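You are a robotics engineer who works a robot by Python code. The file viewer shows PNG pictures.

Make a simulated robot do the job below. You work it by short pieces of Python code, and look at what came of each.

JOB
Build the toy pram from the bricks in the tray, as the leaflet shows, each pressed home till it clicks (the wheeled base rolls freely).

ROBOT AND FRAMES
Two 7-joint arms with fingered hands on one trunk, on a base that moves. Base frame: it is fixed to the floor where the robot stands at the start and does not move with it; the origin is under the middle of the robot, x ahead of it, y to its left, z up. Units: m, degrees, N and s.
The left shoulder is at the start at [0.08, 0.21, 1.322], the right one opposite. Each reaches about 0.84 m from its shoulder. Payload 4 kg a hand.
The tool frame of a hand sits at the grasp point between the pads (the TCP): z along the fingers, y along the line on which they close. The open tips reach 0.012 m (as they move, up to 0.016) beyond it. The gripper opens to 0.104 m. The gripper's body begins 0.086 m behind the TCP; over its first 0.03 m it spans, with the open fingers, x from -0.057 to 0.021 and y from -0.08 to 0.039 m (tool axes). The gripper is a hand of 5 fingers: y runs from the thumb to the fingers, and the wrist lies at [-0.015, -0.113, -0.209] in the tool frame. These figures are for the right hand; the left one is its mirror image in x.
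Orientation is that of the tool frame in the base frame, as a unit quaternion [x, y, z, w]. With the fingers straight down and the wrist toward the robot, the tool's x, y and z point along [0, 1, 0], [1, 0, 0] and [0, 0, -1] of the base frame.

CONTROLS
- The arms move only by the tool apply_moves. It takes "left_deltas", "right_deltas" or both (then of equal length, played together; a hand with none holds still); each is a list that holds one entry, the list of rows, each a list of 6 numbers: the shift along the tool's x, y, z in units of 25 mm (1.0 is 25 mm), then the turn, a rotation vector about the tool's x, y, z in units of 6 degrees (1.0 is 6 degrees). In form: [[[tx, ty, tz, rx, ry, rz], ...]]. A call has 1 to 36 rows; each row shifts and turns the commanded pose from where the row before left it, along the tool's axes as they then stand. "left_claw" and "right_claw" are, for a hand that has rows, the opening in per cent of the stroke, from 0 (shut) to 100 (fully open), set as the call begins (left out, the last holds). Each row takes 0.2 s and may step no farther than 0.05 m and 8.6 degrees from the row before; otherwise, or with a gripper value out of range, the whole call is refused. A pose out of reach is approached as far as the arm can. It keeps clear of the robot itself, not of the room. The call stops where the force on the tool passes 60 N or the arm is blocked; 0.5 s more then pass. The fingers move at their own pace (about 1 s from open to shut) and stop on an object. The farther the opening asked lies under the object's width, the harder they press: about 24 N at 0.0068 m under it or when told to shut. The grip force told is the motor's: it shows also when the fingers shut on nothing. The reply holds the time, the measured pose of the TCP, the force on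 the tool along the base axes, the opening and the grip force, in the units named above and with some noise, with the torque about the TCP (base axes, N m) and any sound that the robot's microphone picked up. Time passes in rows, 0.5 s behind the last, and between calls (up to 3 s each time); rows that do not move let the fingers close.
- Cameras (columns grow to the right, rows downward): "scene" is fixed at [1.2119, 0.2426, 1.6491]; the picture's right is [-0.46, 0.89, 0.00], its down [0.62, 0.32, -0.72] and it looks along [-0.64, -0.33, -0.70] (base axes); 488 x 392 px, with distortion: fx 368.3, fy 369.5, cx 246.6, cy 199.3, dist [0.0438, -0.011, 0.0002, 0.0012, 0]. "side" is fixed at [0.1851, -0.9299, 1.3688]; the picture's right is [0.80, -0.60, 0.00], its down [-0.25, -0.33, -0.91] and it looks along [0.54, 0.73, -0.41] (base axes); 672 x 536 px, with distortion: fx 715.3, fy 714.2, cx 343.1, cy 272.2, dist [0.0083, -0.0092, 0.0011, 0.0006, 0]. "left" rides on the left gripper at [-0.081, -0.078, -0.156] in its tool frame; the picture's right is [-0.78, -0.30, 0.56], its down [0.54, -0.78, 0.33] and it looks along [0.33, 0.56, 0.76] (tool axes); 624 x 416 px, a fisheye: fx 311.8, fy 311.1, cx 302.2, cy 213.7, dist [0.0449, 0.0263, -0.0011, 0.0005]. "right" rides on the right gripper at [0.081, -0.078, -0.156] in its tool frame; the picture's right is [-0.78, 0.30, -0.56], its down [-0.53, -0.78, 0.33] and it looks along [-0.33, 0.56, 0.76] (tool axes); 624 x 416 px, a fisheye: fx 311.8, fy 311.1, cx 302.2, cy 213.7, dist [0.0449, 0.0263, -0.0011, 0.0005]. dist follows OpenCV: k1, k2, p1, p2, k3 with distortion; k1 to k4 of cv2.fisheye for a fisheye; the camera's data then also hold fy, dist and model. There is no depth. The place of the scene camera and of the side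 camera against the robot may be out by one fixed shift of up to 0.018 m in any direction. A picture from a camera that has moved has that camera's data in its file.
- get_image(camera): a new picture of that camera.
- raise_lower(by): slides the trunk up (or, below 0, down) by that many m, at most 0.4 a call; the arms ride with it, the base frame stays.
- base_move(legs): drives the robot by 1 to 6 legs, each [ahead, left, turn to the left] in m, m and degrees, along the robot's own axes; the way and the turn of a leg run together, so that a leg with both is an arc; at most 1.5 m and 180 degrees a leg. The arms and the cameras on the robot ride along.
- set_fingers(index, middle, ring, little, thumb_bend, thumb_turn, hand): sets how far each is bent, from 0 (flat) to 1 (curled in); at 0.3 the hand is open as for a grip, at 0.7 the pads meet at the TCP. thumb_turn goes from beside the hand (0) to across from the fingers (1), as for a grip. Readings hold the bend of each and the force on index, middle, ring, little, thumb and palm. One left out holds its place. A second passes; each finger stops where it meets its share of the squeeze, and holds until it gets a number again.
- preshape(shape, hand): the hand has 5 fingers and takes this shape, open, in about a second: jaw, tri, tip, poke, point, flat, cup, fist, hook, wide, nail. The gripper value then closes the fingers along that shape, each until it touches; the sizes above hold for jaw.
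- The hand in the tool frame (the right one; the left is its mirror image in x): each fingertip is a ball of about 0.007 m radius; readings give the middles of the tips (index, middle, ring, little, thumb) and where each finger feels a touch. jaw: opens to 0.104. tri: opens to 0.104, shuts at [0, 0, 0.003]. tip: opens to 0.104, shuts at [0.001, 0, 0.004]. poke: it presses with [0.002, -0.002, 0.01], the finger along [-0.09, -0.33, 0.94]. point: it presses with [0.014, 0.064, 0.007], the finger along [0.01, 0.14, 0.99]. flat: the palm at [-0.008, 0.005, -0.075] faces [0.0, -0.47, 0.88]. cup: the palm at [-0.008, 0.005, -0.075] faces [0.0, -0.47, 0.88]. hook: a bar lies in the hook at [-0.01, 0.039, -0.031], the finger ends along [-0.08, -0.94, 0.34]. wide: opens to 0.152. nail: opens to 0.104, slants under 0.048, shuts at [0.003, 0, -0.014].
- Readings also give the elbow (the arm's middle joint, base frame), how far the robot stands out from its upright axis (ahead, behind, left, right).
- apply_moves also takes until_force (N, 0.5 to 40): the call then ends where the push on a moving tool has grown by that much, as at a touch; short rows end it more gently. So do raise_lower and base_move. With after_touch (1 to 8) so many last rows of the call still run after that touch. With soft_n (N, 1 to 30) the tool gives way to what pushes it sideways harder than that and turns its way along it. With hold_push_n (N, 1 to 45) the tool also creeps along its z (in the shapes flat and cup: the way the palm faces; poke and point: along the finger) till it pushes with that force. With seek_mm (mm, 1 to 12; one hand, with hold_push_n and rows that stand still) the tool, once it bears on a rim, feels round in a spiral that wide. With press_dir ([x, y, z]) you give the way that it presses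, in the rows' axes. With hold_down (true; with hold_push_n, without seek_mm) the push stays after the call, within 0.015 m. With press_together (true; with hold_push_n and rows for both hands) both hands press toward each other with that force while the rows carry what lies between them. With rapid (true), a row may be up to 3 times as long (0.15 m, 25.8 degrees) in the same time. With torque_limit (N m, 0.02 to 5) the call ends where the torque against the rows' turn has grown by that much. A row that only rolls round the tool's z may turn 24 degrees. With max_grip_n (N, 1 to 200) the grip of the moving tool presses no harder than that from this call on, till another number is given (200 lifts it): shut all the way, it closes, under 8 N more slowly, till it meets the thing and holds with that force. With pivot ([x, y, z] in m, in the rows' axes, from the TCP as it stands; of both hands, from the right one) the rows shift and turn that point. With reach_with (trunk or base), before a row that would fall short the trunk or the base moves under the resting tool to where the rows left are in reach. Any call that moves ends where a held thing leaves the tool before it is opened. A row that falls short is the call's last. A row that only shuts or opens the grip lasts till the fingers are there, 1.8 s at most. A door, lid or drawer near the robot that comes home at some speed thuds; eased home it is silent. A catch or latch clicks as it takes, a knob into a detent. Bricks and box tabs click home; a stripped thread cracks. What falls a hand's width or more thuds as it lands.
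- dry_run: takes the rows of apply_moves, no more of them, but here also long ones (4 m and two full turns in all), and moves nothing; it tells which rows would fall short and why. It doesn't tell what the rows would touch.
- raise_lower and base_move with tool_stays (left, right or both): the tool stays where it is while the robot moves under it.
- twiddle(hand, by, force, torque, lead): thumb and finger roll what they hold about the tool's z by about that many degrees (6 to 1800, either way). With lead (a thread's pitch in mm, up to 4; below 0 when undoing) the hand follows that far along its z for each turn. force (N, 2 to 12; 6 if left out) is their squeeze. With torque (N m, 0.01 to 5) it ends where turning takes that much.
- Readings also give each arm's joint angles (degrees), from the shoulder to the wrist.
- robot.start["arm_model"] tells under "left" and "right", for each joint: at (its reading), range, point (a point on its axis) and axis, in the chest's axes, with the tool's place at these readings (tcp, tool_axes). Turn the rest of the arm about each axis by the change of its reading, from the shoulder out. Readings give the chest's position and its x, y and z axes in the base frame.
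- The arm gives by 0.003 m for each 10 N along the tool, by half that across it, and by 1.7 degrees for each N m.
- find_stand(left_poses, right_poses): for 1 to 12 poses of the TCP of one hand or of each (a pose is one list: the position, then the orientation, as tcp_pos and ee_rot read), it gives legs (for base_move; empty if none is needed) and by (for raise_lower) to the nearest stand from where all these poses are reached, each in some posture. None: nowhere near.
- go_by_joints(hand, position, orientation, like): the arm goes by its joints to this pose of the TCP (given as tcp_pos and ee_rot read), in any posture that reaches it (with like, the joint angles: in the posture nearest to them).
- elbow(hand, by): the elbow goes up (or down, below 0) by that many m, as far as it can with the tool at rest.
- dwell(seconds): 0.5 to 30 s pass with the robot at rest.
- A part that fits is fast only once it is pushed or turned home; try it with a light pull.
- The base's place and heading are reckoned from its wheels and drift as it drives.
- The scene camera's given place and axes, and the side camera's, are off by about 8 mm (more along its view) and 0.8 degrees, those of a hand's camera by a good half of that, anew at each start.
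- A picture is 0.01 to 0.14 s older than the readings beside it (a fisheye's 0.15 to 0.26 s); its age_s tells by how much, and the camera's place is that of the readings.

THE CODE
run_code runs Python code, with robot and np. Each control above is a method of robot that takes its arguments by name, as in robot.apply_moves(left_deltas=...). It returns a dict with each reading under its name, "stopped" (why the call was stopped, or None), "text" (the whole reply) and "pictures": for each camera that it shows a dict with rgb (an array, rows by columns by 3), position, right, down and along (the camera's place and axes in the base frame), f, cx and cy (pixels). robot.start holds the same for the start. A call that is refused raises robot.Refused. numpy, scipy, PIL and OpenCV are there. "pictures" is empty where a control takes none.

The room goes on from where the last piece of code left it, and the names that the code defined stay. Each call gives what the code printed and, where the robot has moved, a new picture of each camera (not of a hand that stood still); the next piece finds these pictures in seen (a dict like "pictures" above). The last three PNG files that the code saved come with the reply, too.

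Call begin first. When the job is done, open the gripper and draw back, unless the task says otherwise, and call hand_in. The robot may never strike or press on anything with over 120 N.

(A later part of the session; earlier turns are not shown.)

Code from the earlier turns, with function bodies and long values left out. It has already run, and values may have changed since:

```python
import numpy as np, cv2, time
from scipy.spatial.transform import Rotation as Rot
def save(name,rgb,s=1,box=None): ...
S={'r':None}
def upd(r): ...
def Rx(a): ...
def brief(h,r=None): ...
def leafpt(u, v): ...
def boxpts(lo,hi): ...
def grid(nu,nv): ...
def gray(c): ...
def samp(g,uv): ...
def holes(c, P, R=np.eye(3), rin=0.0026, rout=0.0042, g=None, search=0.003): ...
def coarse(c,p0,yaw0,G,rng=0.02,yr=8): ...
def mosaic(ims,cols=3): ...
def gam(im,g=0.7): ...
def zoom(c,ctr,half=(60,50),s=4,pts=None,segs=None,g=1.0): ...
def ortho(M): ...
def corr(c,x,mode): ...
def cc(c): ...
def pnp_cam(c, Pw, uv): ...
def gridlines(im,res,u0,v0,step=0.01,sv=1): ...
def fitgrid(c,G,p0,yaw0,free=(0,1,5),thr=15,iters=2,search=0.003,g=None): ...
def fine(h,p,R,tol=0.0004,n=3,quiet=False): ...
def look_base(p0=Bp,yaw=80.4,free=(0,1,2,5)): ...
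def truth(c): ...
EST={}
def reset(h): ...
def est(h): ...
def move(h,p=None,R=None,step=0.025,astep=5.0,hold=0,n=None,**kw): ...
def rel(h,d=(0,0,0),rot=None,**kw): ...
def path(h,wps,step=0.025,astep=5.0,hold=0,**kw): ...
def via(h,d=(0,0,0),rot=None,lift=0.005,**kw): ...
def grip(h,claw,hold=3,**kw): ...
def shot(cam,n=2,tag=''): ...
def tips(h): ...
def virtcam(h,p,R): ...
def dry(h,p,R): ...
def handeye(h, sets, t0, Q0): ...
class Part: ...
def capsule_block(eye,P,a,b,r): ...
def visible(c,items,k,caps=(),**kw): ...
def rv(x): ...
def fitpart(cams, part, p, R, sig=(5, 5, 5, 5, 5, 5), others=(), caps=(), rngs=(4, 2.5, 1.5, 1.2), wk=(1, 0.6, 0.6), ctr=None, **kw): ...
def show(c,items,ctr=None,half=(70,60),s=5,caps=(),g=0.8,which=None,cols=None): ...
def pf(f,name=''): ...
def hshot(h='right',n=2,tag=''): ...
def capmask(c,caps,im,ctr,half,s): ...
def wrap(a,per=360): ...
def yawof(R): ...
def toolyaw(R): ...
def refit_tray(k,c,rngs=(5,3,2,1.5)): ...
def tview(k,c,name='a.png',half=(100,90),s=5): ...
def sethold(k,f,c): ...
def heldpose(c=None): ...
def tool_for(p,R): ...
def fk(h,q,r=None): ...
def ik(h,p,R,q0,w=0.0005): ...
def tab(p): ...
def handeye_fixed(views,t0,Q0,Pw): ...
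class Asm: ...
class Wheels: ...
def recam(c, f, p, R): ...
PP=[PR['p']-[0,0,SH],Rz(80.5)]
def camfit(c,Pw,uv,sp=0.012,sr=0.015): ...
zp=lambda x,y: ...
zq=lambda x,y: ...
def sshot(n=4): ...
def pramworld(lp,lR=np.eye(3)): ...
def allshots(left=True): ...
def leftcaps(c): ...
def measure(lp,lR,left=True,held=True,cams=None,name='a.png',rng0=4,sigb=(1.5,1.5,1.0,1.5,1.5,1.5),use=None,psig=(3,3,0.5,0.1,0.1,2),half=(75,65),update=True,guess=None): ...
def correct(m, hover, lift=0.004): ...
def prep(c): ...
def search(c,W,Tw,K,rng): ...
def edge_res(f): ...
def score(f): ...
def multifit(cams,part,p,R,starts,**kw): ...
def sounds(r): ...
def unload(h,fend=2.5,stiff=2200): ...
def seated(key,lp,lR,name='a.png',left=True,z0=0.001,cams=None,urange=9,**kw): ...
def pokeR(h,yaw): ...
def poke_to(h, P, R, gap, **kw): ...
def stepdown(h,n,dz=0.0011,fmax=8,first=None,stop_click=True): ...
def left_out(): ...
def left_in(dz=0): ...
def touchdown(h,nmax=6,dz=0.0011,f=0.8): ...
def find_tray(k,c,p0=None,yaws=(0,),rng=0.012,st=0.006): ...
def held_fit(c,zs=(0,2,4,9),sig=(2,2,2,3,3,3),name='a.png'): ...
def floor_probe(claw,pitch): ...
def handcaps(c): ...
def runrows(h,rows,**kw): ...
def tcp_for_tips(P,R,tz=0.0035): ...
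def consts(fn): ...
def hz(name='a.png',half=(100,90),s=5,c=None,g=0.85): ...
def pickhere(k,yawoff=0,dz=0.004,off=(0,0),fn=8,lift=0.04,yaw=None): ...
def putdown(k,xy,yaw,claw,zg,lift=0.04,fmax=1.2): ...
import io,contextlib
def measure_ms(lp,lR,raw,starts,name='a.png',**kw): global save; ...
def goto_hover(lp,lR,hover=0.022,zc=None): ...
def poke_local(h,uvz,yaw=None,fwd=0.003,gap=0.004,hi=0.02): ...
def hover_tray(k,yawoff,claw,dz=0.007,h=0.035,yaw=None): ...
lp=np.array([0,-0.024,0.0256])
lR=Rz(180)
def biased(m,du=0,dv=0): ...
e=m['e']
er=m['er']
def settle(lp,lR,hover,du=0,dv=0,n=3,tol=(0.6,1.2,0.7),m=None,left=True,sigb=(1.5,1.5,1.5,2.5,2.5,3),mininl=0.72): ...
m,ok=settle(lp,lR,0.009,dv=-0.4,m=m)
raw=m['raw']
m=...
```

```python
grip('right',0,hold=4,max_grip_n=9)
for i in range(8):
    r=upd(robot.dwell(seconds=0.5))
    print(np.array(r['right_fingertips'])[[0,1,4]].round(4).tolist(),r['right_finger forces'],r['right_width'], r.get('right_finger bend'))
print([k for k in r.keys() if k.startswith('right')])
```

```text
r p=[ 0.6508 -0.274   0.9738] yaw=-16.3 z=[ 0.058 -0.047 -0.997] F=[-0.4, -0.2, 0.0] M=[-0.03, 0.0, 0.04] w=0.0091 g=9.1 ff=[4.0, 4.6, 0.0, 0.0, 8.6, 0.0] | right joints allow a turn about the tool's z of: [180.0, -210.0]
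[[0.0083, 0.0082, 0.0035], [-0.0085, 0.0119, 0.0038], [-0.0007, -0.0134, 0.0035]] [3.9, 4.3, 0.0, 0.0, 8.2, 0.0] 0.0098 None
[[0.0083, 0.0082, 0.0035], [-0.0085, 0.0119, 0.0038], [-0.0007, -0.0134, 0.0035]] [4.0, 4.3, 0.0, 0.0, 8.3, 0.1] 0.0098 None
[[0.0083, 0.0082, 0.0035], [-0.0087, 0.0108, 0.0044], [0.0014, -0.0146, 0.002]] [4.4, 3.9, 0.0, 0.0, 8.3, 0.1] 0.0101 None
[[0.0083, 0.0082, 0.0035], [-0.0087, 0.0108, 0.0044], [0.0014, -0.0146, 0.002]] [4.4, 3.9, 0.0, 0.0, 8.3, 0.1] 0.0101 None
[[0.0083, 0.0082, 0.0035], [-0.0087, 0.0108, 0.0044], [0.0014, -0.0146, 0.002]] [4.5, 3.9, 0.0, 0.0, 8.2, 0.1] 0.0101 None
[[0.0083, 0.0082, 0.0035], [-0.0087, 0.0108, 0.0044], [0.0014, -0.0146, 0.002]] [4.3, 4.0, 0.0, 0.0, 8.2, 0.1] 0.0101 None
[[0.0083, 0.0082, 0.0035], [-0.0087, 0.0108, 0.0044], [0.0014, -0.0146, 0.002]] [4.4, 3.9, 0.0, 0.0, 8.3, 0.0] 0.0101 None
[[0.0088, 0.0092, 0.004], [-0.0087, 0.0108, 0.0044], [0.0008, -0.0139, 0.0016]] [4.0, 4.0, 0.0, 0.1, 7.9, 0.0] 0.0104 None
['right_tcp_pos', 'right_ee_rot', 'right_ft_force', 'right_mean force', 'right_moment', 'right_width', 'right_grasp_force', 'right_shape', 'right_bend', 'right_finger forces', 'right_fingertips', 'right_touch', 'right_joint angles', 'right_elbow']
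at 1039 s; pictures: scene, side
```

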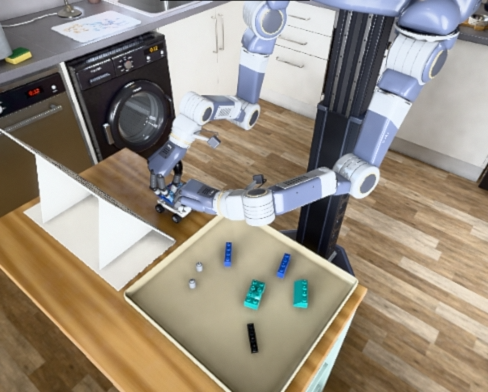

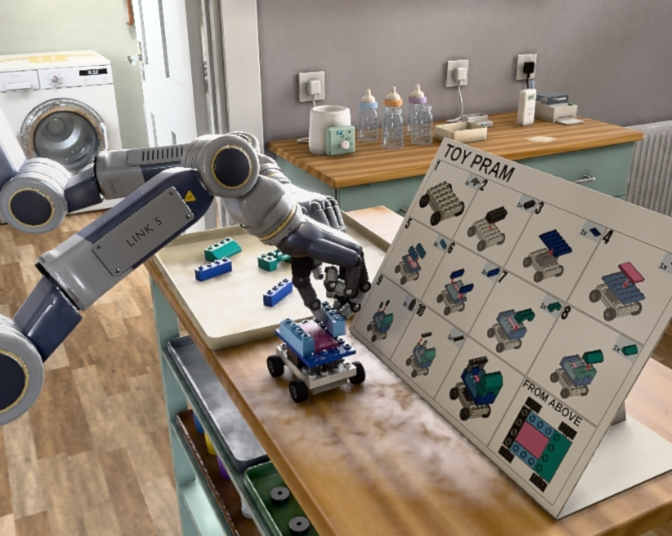

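```python
raw=allshots(True)
m=measure_ms(lp,lR,raw,[(0,-2,11,0,3,y) for y in (-14,-9,-4,1)],sigb=(2.5,2.5,2.5,4,4,4))
print(S['r']['right_bend'])
```

```text
(0, -2, 11, 0, 3, -14) -> [ 1.1 -1.3 11.6] [  0.7   3.5 -12.9] 183
(0, -2, 11, 0, 3, -9) -> [ 1.1 -1.3 11.6] [  0.7   3.5 -12.9] 183
(0, -2, 11, 0, 3, -4) -> [ 0.3 -3.1 11.3] [ 1.   4.  -8.9] 117
(0, -2, 11, 0, 3, 1) -> [ 1.  -1.9 11.2] [ 3.8  3.7 -4.3] 83
   right pram dx [ 0.13 -0.08 -0.85  0.19  0.04 -0.1 ] rms 0.30 inl 0.82 n 906
   left pram dx [-0.44 -0.98 -0.31  0.11  0.21 -0.1 ] rms 0.27 inl 0.82 n 975
   side pram dx [ 1.32  1.1  -1.01 -0.12 -0.15 -0.08] rms 0.24 inl 0.89 n 975
pram moved [-0.56  0.65  0.04] yaw 82.77 tilt [ 0.04 -0.04]
   scores [183. 183. 183. 183. 183.] [0.0, 0.0, 0.0, 0.0, 0.0]
   right brick [ 1.05 -1.45 11.52] [  0.64   3.51 -12.47] sd [0.17 0.13 0.39] rms 0.31 inl 0.81 n 120
   left brick [ 1.02 -1.44 11.55] [  0.71   3.45 -12.6 ] sd [0.18 0.33 0.38] rms 0.29 inl 0.86 n 131
   side brick [ 1.03 -1.15 11.53] [  0.65   3.51 -13.11] sd [0.25 0.38 0.37] rms 0.28 inl 0.87 n 147
BRICK off (u,v,z) mm [ 1.11 -1.26 11.55] rot [  0.67   3.47 -12.94] sd [0.11 0.12 0.11 0.26 0.41 0.19] rms 0.29 inl 0.87
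[0.68, 0.67, 1.0, 1.0, 0.64, 1.0]
at 1040 s; pictures: scene, side, a.png
```

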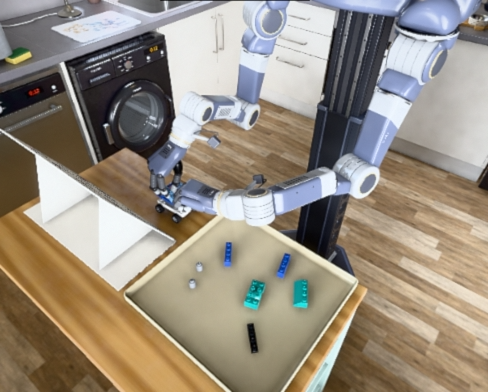

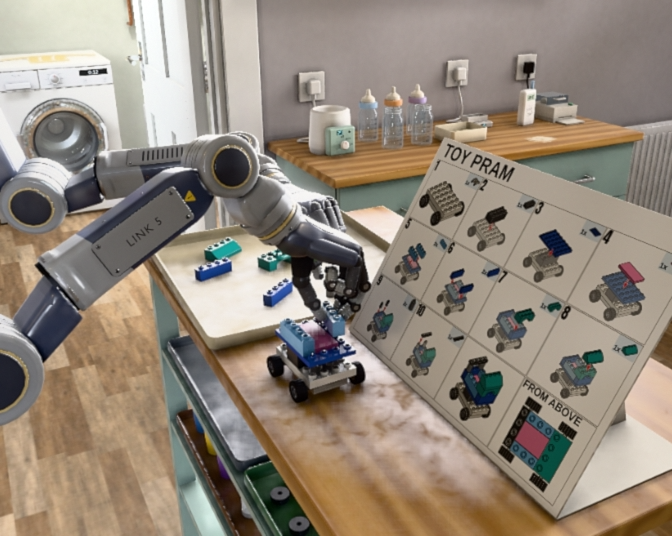

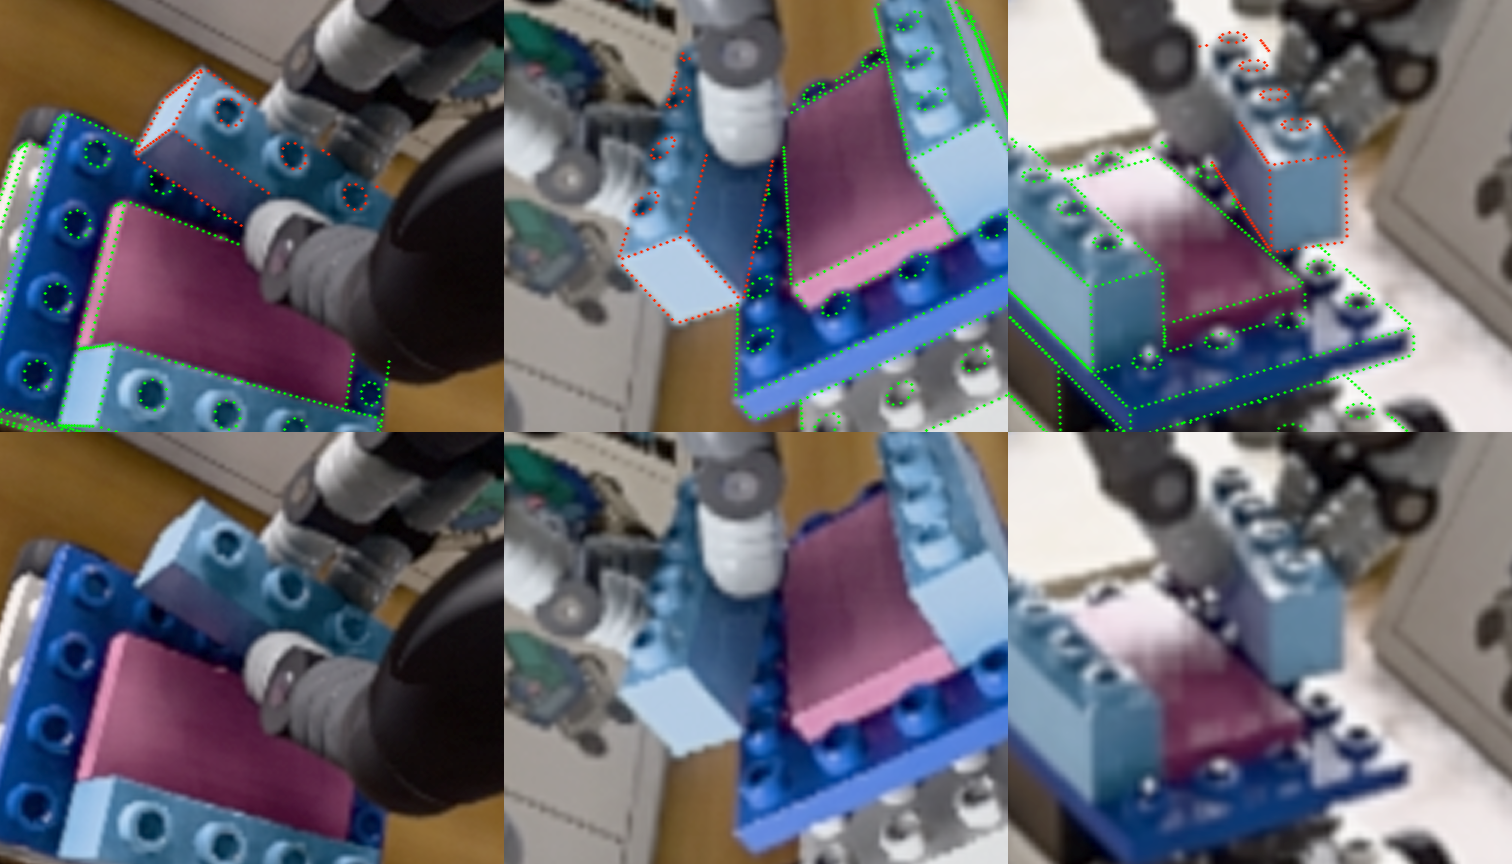

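```python
SIGB=(1.5,1.5,1.5,2.5,2.5,3)
def rmeasure(lp,lR,left=True,good=175,name='a.png',raw=None,**kw):
    global save
    raw=raw or allshots(left)
    bp,bR=heldpose(); PRm=PP[1]
    sv=save; save=lambda *a,**k:None
    best=None
    try:
        for (rv_,rz,dz) in [(0,0,0),(0,3,0),(0,-3,0),(3,0,0),(-3,0,0),(0,7,0),(0,-7,0),(0,0,2),(0,0,-2)]:
            g=(bp+[0,0,dz*1e-3],Rot.from_rotvec(PRm@np.radians([0,rv_,rz])).as_matrix()@bR)
            with contextlib.redirect_stdout(io.StringIO()):
                mm=measure(lp,lR,cams=raw,guess=g,update=False,sigb=SIGB,**kw)
            s=score(mm['fb'])
            if best is None or s>best[0]: best=(s,mm)
            if best[0]>good and best[1]['fb']['inl']>0.8: break
    finally: save=sv
    fb=best[1]['fb']
    buf=io.StringIO()
    with contextlib.redirect_stdout(buf):
        m=measure(lp,lR,cams=raw,guess=(fb['p'],fb['R']),update=True,name=name,sigb=SIGB,**kw)
    L=buf.getvalue().split('\n')
    for l in L:
        if 'brick' in l or 'BRICK' in l or 'moved' in l: print(l[:110])
    m['score']=score(m['fb']); print('score',round(m['score']))
    return m
correct(biased(m,0,-0.4),0.0095)
m=rmeasure(lp,lR)
```

```text
pram moved [-0.86  0.76  0.06] yaw 82.96 tilt [ 0.06 -0.04]
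   right brick [-0.11 -1.17  9.27] [-2.95 -0.5   1.35] sd [0.16 0.1  0.34] rms 0.25 inl 0.85 n 121
   left brick [-0.31 -1.17  9.29] [-2.95 -0.51  1.71] sd [0.13 0.34 0.26] rms 0.27 inl 0.83 n 146
   side brick [-0.32 -0.88  9.28] [-2.94 -0.56  1.47] sd [0.28 0.36 0.53] rms 0.28 inl 0.86 n 135
BRICK off (u,v,z) mm [-0.11 -1.11  9.29] rot [-2.95 -0.56  1.49] sd [0.11 0.11 0.1  0.22 0.4  0.19] rms 0.28 i
score 189
at 1042 s; pictures: scene, right, side, a.png
```

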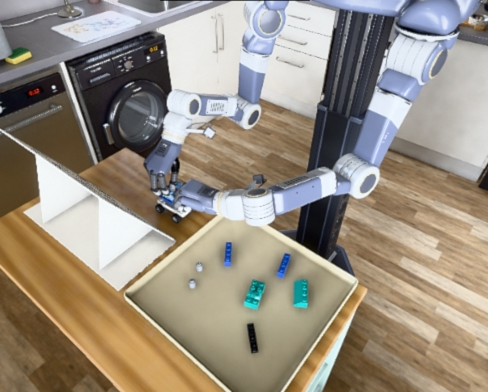

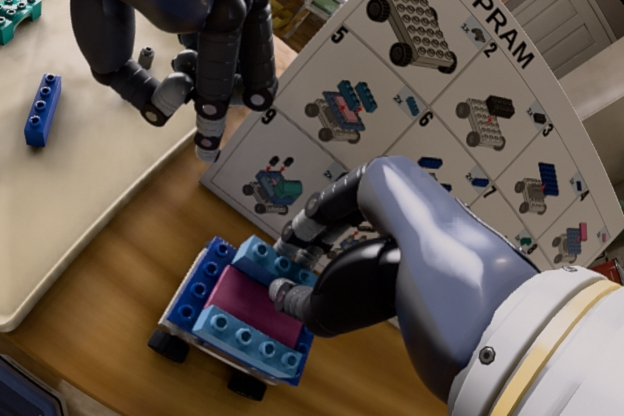

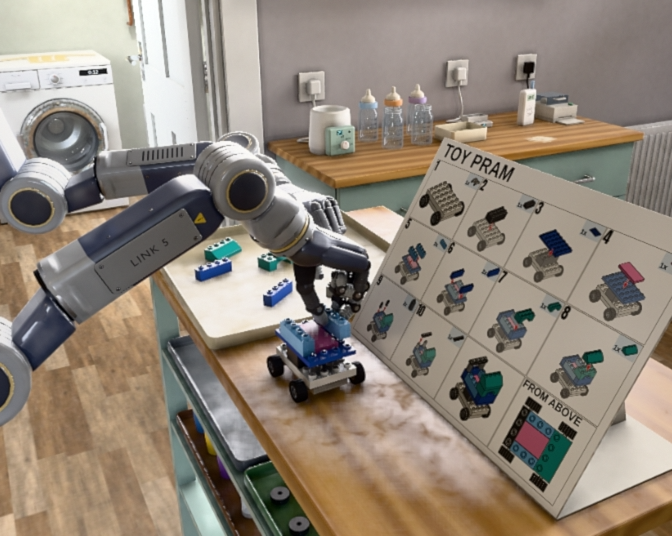

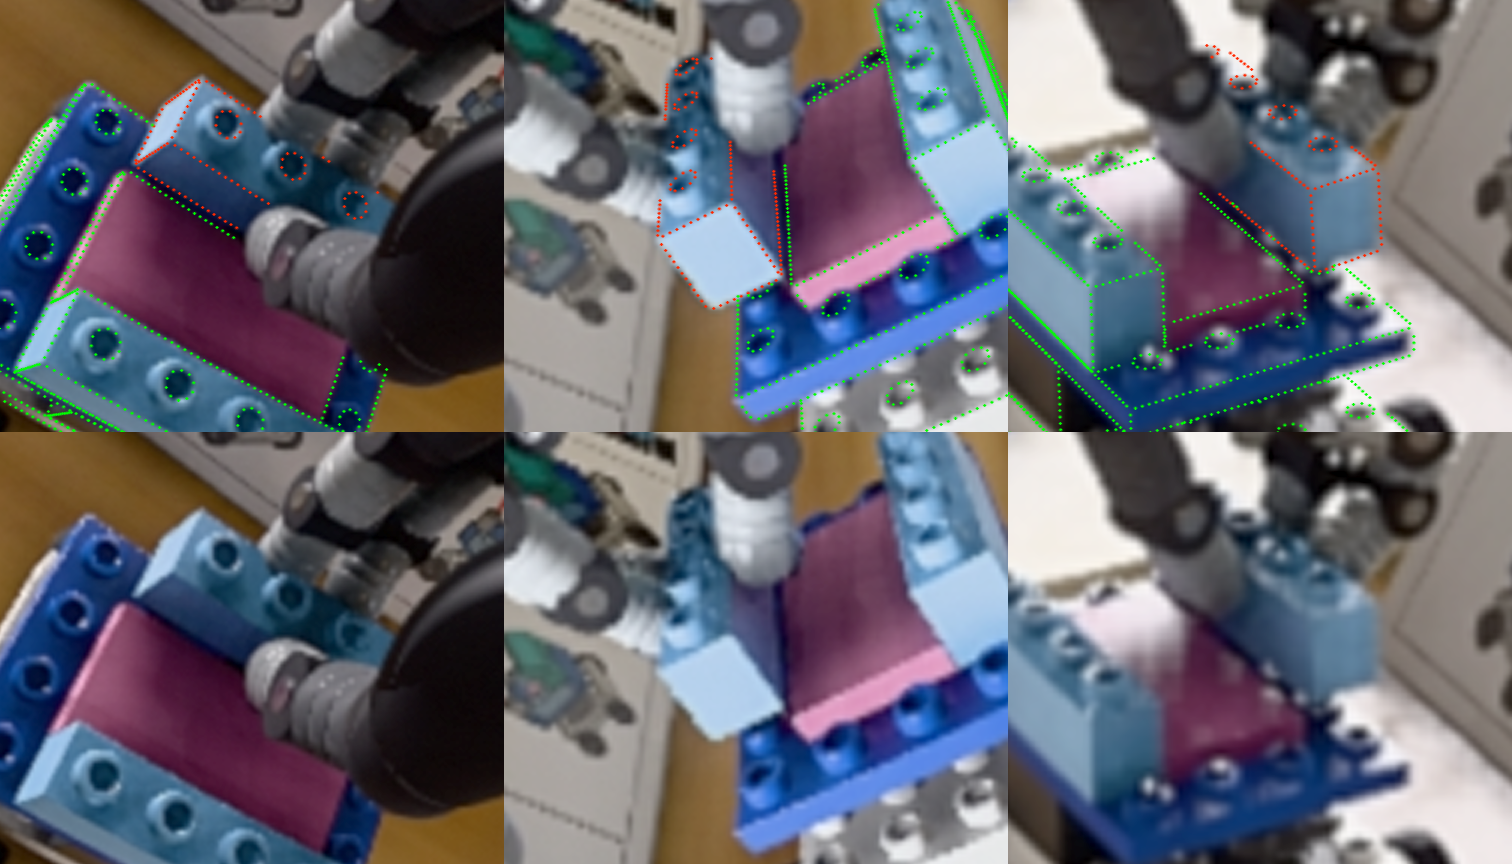

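```python
correct(biased(m,0,-0.9),0.0056,lift=0.005)
m=rmeasure(lp,lR)
brief('right')
```

```text
pram moved [-0.4   0.52  0.06] yaw 82.70 tilt [ 0.08 -0.06]
   right brick [-0.23 -0.01  5.05] [2.73 0.62 0.01] sd [0.18 0.1  0.37] rms 0.27 inl 0.82 n 110
   left brick [-0.38 -0.41  5.07] [2.67 0.6  0.02] sd [0.15 0.33 0.29] rms 0.30 inl 0.82 n 140
   side brick [-0.21  0.56  5.05] [2.71 0.65 0.74] sd [0.32 0.36 0.54] rms 0.25 inl 0.83 n 107
BRICK off (u,v,z) mm [-0.24 -0.07  5.07] rot [ 2.71  0.6  -0.18] sd [0.14 0.1  0.1  0.22 0.45 0.18] rms 0.29 i
score 165
r p=[ 0.6484 -0.2756  0.9677] yaw=-5.0 z=[ 0.035  0.024 -0.999] F=[0.1, 0.6, -0.2] M=[0.01, 0.0, 0.01] w=0.0092 g=8.4 ff=[3.6, 4.5, 0.0, 0.0, 7.9, 0.1]
at 1045 s; pictures: scene, right, side, a.png
```

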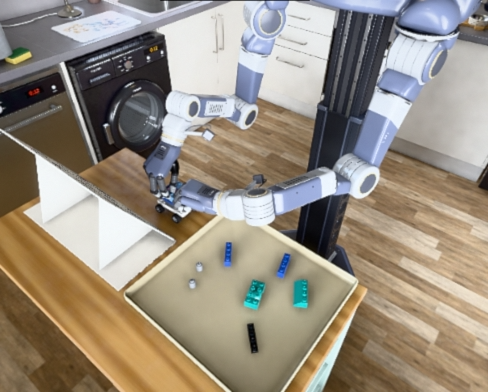

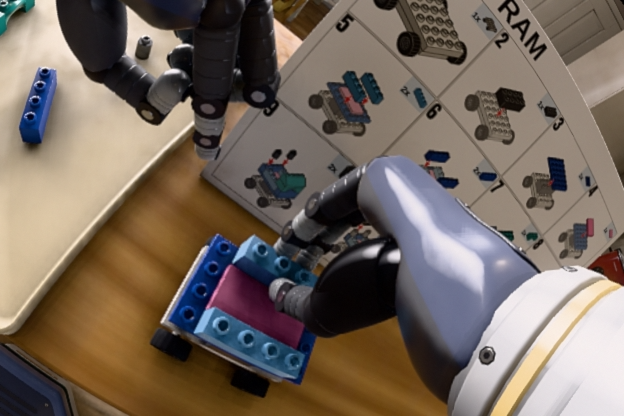

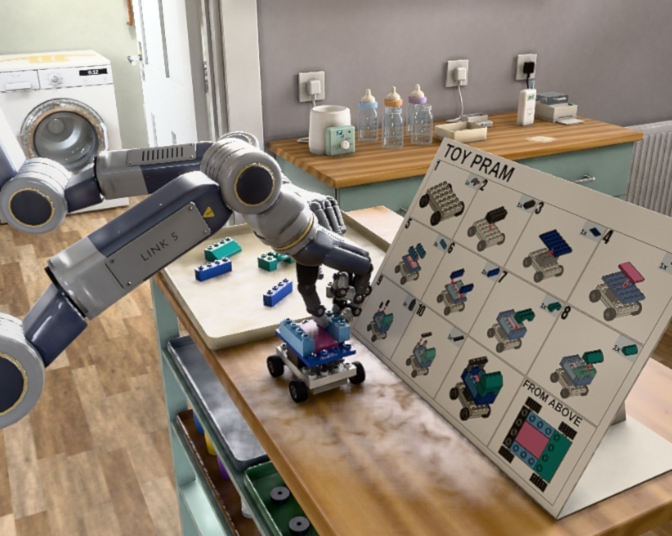

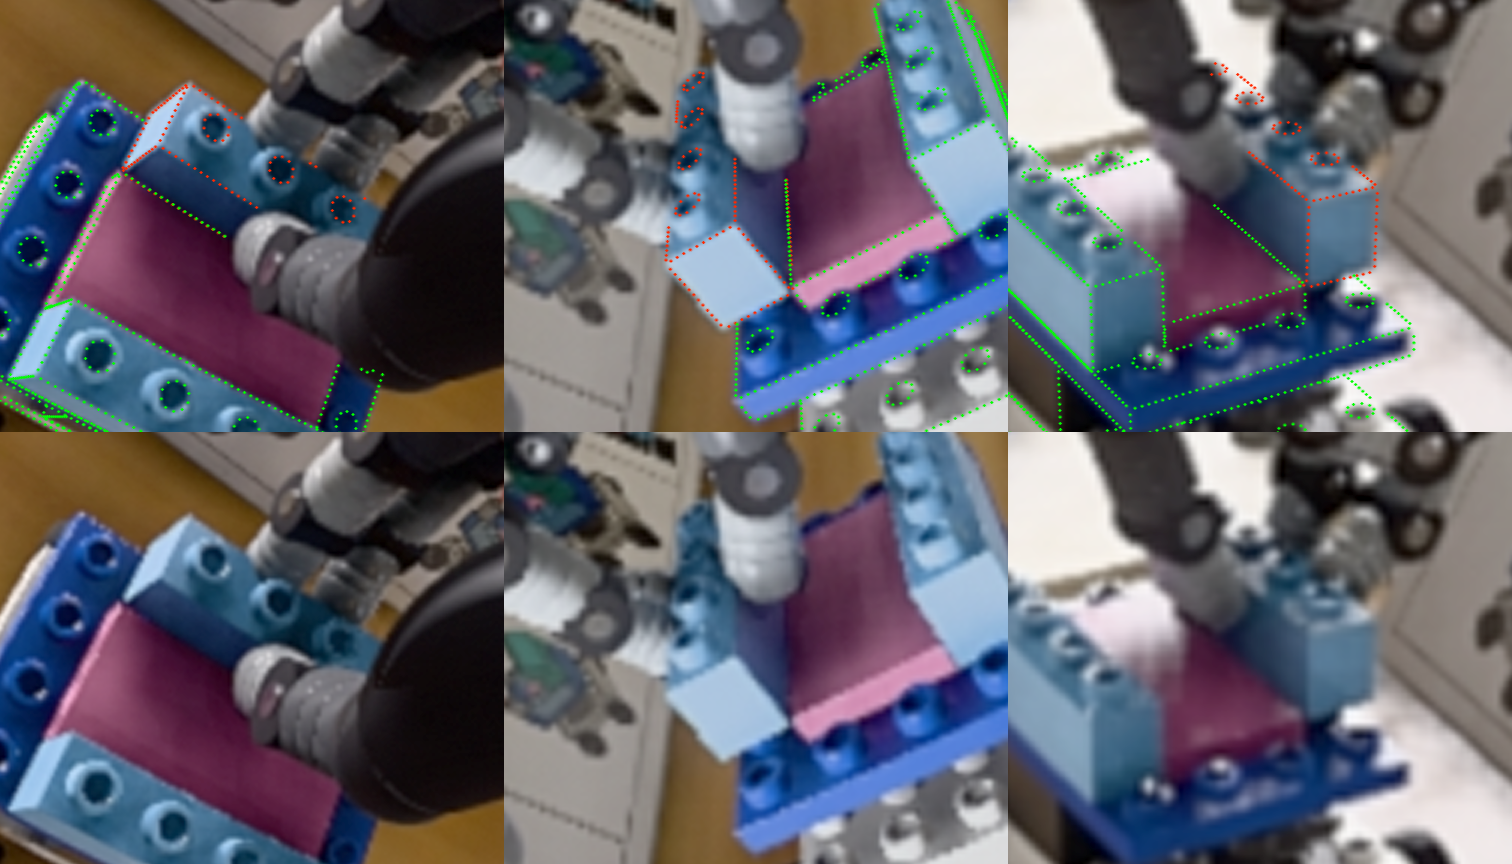

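```python
stepdown('right',5,dz=0.0011,fmax=3.5)
m=rmeasure(lp,lR,name='b.png',good=150)
if m['e'][2]<3.9 and np.abs(m['e'][:2]).max()<0.7 and abs(m['er'][2])<1.2:
    grip('right',0,hold=3,max_grip_n=18)
    stepdown('right',9,dz=0.0011,fmax=12)
    m=rmeasure(lp,lR,good=150)
```

```text
down 1.1 p [0.6501, -0.2756, 0.9657] F [-0.06 -0.1  -0.07] ff [3.8, 4.3, 8.1] tip [8.8 9.2 4. ] []
down 2.2 p [0.6497, -0.276, 0.9652] F [ 0.42 -0.01  1.35] ff [4.1, 4.5, 8.1] tip [8.8 9.2 4. ] []
down 3.3 p [0.6489, -0.2771, 0.966] F [ 0.78 -0.08  3.15] ff [4.4, 5.1, 8.6] tip [8.8 9.2 4. ] []
down 4.4 p [0.6491, -0.2762, 0.9655] F [ 0.55 -0.3   4.44] ff [4.6, 5.3, 9.4] tip [8.8 9.2 4. ] []
pram moved [-0.98  0.52  0.06] yaw 82.77 tilt [0.07 0.  ]
   right brick [ 0.28 -0.43  3.76] [ 5.87  0.13 -1.65] sd [0.18 0.1  0.38] rms 0.29 inl 0.70 n 117
   left brick [ 0.36 -0.69  3.77] [ 5.83  0.13 -1.52] sd [0.15 0.33 0.3 ] rms 0.32 inl 0.73 n 140
   side brick [0.27 0.26 3.73] [ 5.82  0.19 -1.17] sd [0.33 0.36 0.58] rms 0.24 inl 0.91 n 109
BRICK off (u,v,z) mm [ 0.29 -0.39  3.75] rot [ 5.84  0.13 -1.98] sd [0.15 0.11 0.11 0.24 0.48 0.2 ] rms 0.31 i
score 147
at 1049 s; pictures: scene, side, b.png
```

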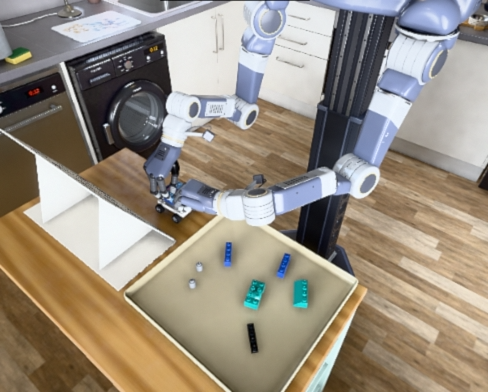

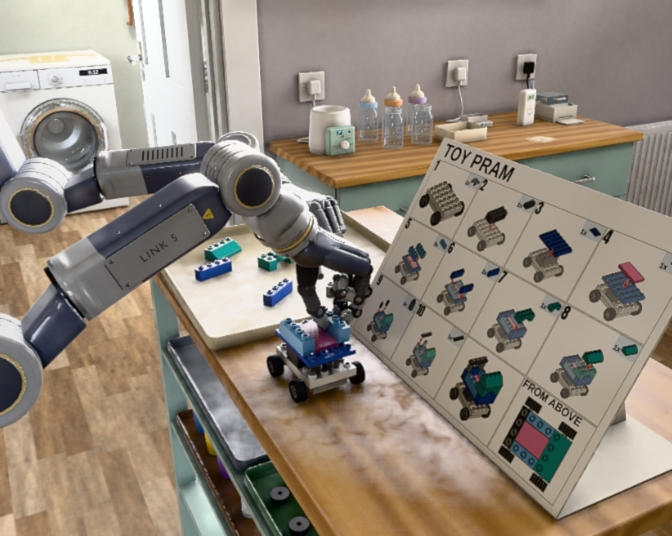

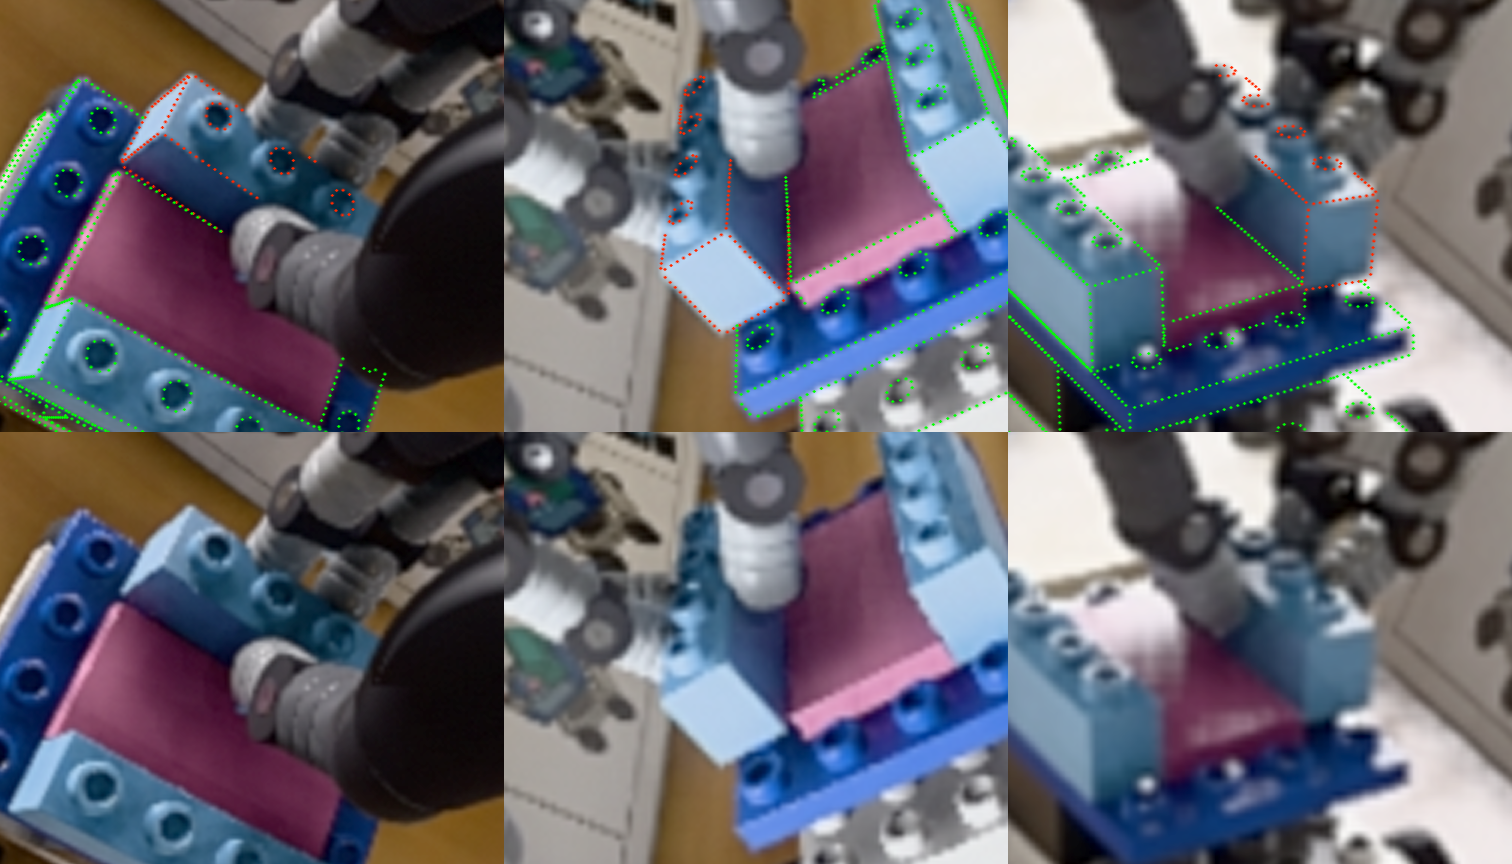

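```python
rel('right',[0,0,0.0028],n=1,hold=1,quiet=True)
rel('right',PP[1]@np.array([0,0.0014,0]),rot=[0,0,1.2],n=1,hold=2)
stepdown('right',4,dz=0.0011,fmax=3.5)
m=rmeasure(lp,lR,good=150)
```

```text
r p=[ 0.6469 -0.2756  0.9662] yaw=-3.9 z=[ 0.03   0.023 -0.999] F=[0.5, 0.4, 0.2] M=[-0.03, -0.03, -0.02] w=0.0099 g=8.6 ff=[3.3, 4.6, 0.1, 0.0, 7.5, 0.0] | right joints allow a turn about the tool's z of: [90.0, -190.0]
down 1.1 p [0.6468, -0.276, 0.9659] F [0.55 0.19 1.02] ff [3.7, 4.8, 7.6] tip [8.8 9.2 4. ] []
down 2.2 p [0.6483, -0.2747, 0.9653] F [ 0.14 -0.1   2.94] ff [3.9, 4.9, 8.7] tip [8.8 9.2 4. ] []
down 3.3 p [0.6483, -0.2749, 0.9649] F [ 0.7  -0.05  4.7 ] ff [4.0, 5.2, 9.0] tip [8.8 9.2 4. ] []
pram moved [ 0.02  0.35 -0.03] yaw 83.30 tilt [ 0.04 -0.07]
   right brick [0.09 0.15 3.14] [ 2.19 -0.    0.03] sd [0.16 0.1  0.33] rms 0.26 inl 0.85 n 104
   left brick [0.14 0.02 3.14] [ 2.16 -0.04  0.06] sd [0.14 0.33 0.26] rms 0.26 inl 0.85 n 117
   side brick [0.22 0.53 3.14] [2.16 0.02 0.27] sd [0.33 0.36 0.61] rms 0.25 inl 0.88 n 107
BRICK off (u,v,z) mm [0.11 0.18 3.16] rot [ 2.16 -0.01 -0.15] sd [0.16 0.1  0.11 0.23 0.52 0.19] rms 0.27 inl 
score 156
at 1053 s; pictures: scene, side, a.png
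```

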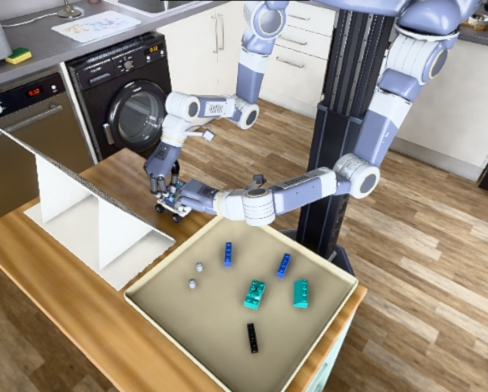

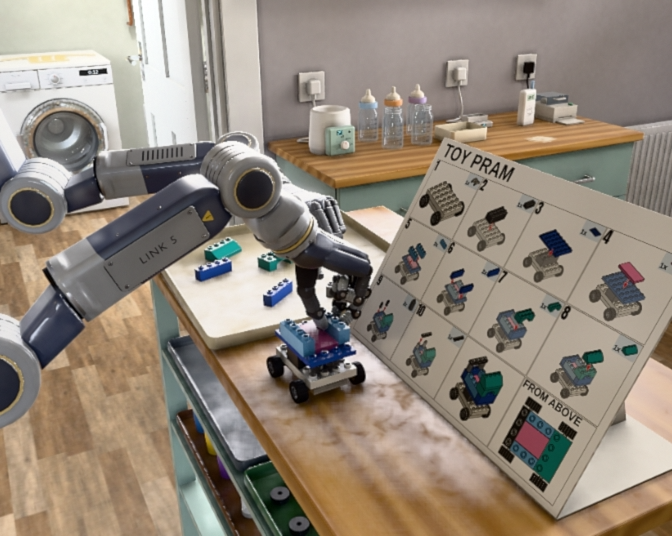

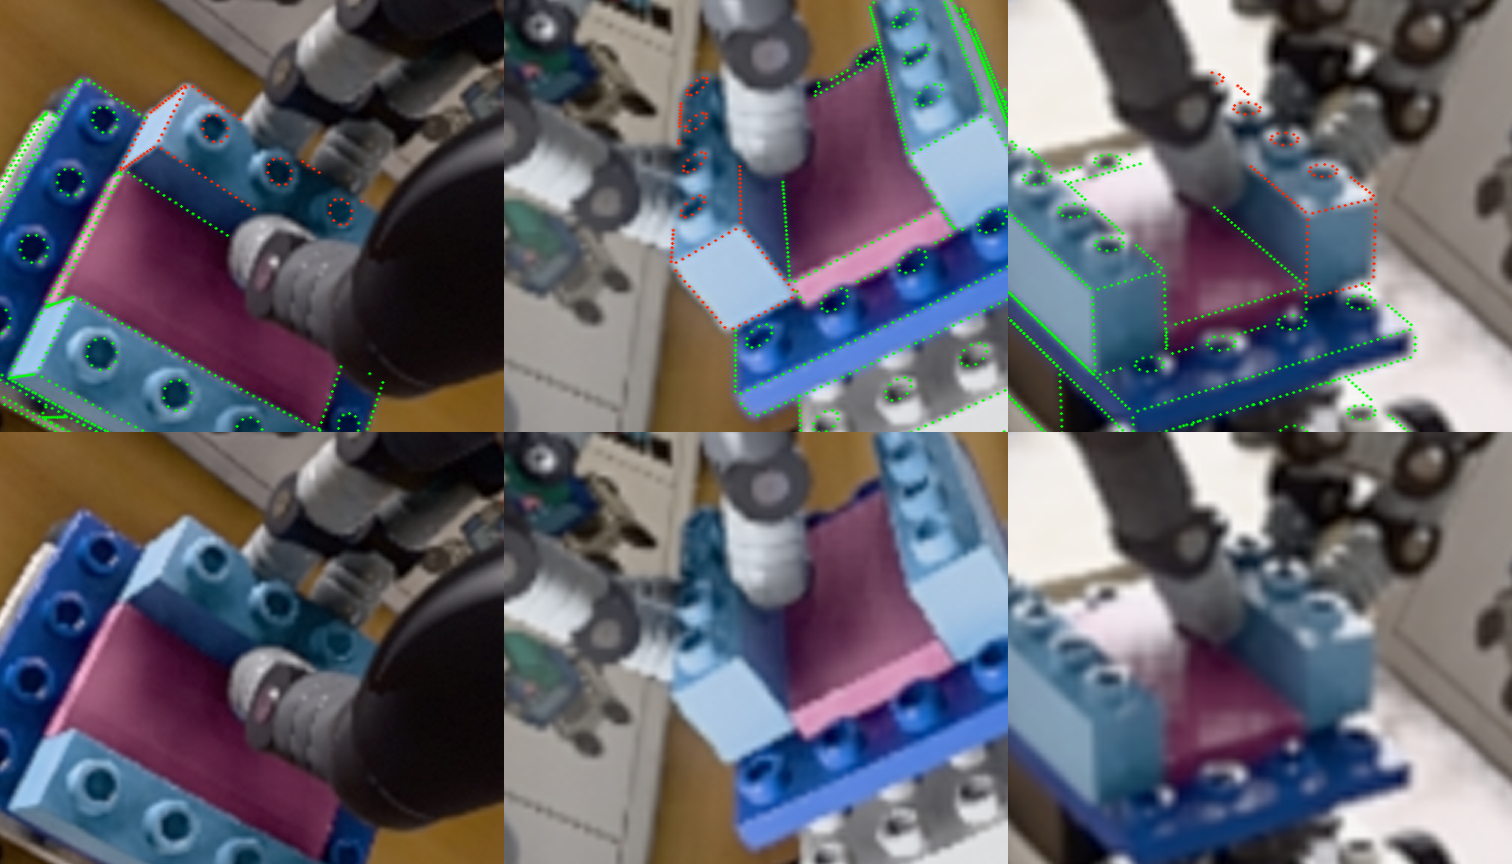

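```python
grip('right',0,hold=3,max_grip_n=16)
stepdown('right',9,dz=0.0011,fmax=12.5)
m=rmeasure(lp,lR,good=140)
print(S['r']['right_touch'])
```

```text
r p=[ 0.6483 -0.2749  0.9648] yaw=-4.0 z=[ 0.036  0.023 -0.999] F=[0.2, 0.4, 5.1] M=[0.01, -0.01, 0.0] w=0.0094 g=15.9 ff=[7.4, 8.2, 0.1, 0.0, 15.5, 0.1] | right joints allow a turn about the tool's z of: [90.0, -190.0]
down 1.1 p [0.6472, -0.2754, 0.9652] F [-0.81  0.19  4.97] ff [7.2, 8.2, 16.0] tip [8.8 8.3 3.7] []
down 2.2 p [0.6481, -0.2761, 0.9649] F [-0.38 -0.15  6.78] ff [7.5, 8.4, 16.3] tip [8.8 8.3 3.7] []
down 3.3 p [0.6481, -0.2764, 0.9647] F [-0.68  0.11  8.37] ff [6.5, 9.0, 16.5] tip [8.8 8.3 3.7] []
down 4.4 p [0.6481, -0.2746, 0.9635] F [-1.08  0.    7.88] ff [6.4, 9.2, 16.7] tip [8.8 8.3 3.7] []
down 5.5 p [0.6488, -0.2752, 0.9612] F [-1.58  0.29  8.2 ] ff [6.4, 8.7, 17.4] tip [8.8 8.3 3.7] []
down 6.6 p [0.6485, -0.2758, 0.9611] F [-1.87  0.23  9.29] ff [6.7, 8.8, 17.4] tip [8.8 8.3 3.7] []
down 7.7 p [0.6486, -0.2753, 0.9609] F [-3.28  0.54 10.84] ff [6.8, 8.6, 19.9] tip [8.8 8.3 3.7] []
down 8.8 p [0.6485, -0.2753, 0.9606] F [-2.6   0.64 13.56] ff [7.2, 8.5, 20.1] tip [8.8 8.3 3.7] []
pram moved [-0.91  0.41  0.09] yaw 83.27 tilt [ 0.05 -0.05]
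   right brick [-0.01  0.37  0.12] [ 2.93  0.06 -0.35] sd [0.19 0.1  0.38] rms 0.27 inl 0.83 n 102
   left brick [-0.05  0.44  0.15] [ 2.9   0.07 -0.47] sd [0.18 0.36 0.35] rms 0.31 inl 0.79 n 110
   side brick [-0.01  0.8   0.13] [ 2.92  0.06 -0.33] sd [0.31 0.41 0.56] rms 0.25 inl 0.94 n 101
BRICK off (u,v,z) mm [0.   0.54 0.14] rot [ 2.92  0.04 -0.64] sd [0.18 0.11 0.13 0.25 0.58 0.2 ] rms 0.29 inl 
score 133
[[0.0084, 0.0069, 0.0035], [-0.0095, 0.0067, 0.003], None, None, [0.002, -0.0092, 0.0033]]
at 1061 s; pictures: scene, right, side, a.png
```

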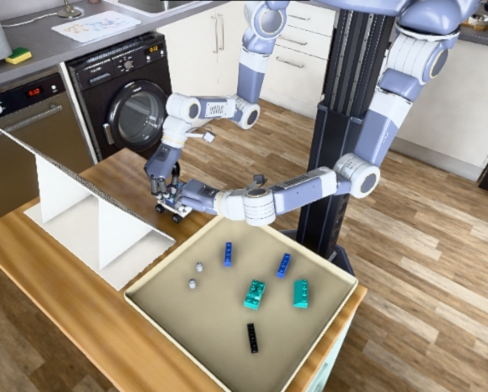

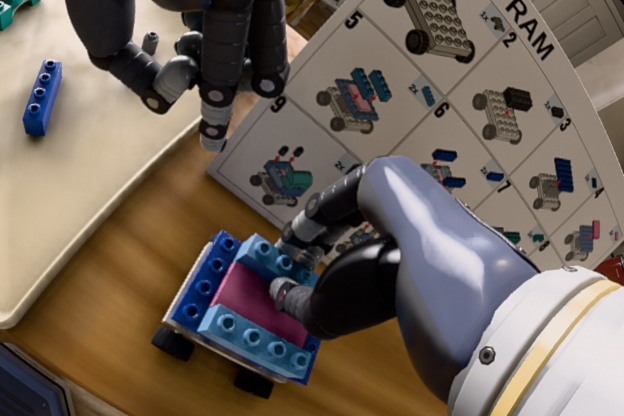

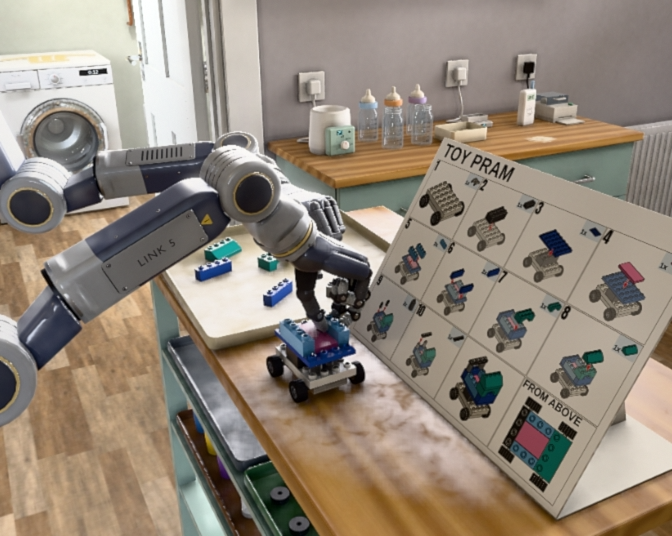

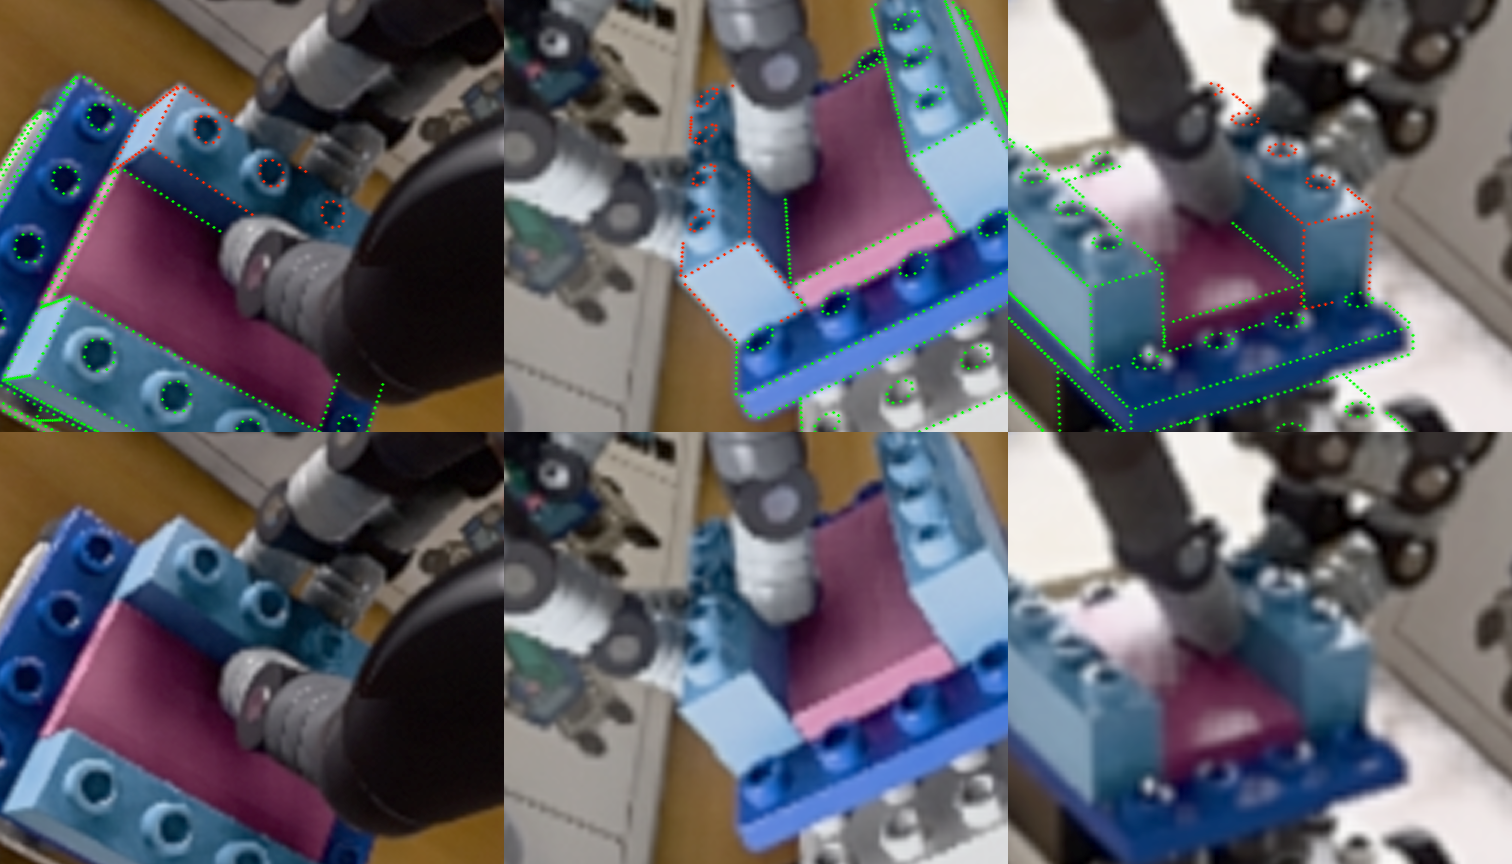

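```python
def nudge(h,d,hold=3):
    p,Rr=est(h); v=(Rr.T@np.array(d,float))/0.025
    r=upd(robot.apply_moves(**{h+'_deltas':[[list(map(float,v))+[0.,0.,0.]]+[[0.]*6]*hold]}))
    EST[h]=(p+np.array(d,float),Rr) if isinstance(EST.get(h),tuple) else EST[h]
    print('nudge',np.round(np.array(d)*1000,1),'F',r[h+'_mean force'],sounds(r)); return r
print(type(EST['right']))
r=nudge('right',PP[1]@np.array([0,0.0015,0]))
if not sounds(r):
    r=nudge('right',PP[1]@np.array([0,0.0011,0]))
m=rmeasure(lp,lR,good=130)
```

```text
<class 'list'>
nudge [-1.5  0.2  0. ] F [-0.88, 0.43, 11.88] []
nudge [-1.1  0.1  0. ] F [1.29, 0.13, 11.61] ['heard: click']
pram moved [ 0.76  0.5  -0.03] yaw 83.34 tilt [ 0.07 -0.04]
   right brick [-0.06  0.33  0.03] [ 2.78  0.3  -0.23] sd [0.19 0.1  0.39] rms 0.24 inl 0.85 n 101
   left brick [0.02 0.44 0.02] [ 2.77  0.28 -0.19] sd [0.15 0.36 0.29] rms 0.28 inl 0.84 n 108
   side brick [0.09 0.88 0.03] [ 2.78  0.32 -0.21] sd [0.32 0.41 0.57] rms 0.22 inl 0.93 n 100
BRICK off (u,v,z) mm [-0.02  0.53  0.04] rot [ 2.78  0.29 -0.5 ] sd [0.16 0.11 0.13 0.25 0.53 0.2 ] rms 0.27 i
score 138
at 1064 s; pictures: scene, side, a.png
```

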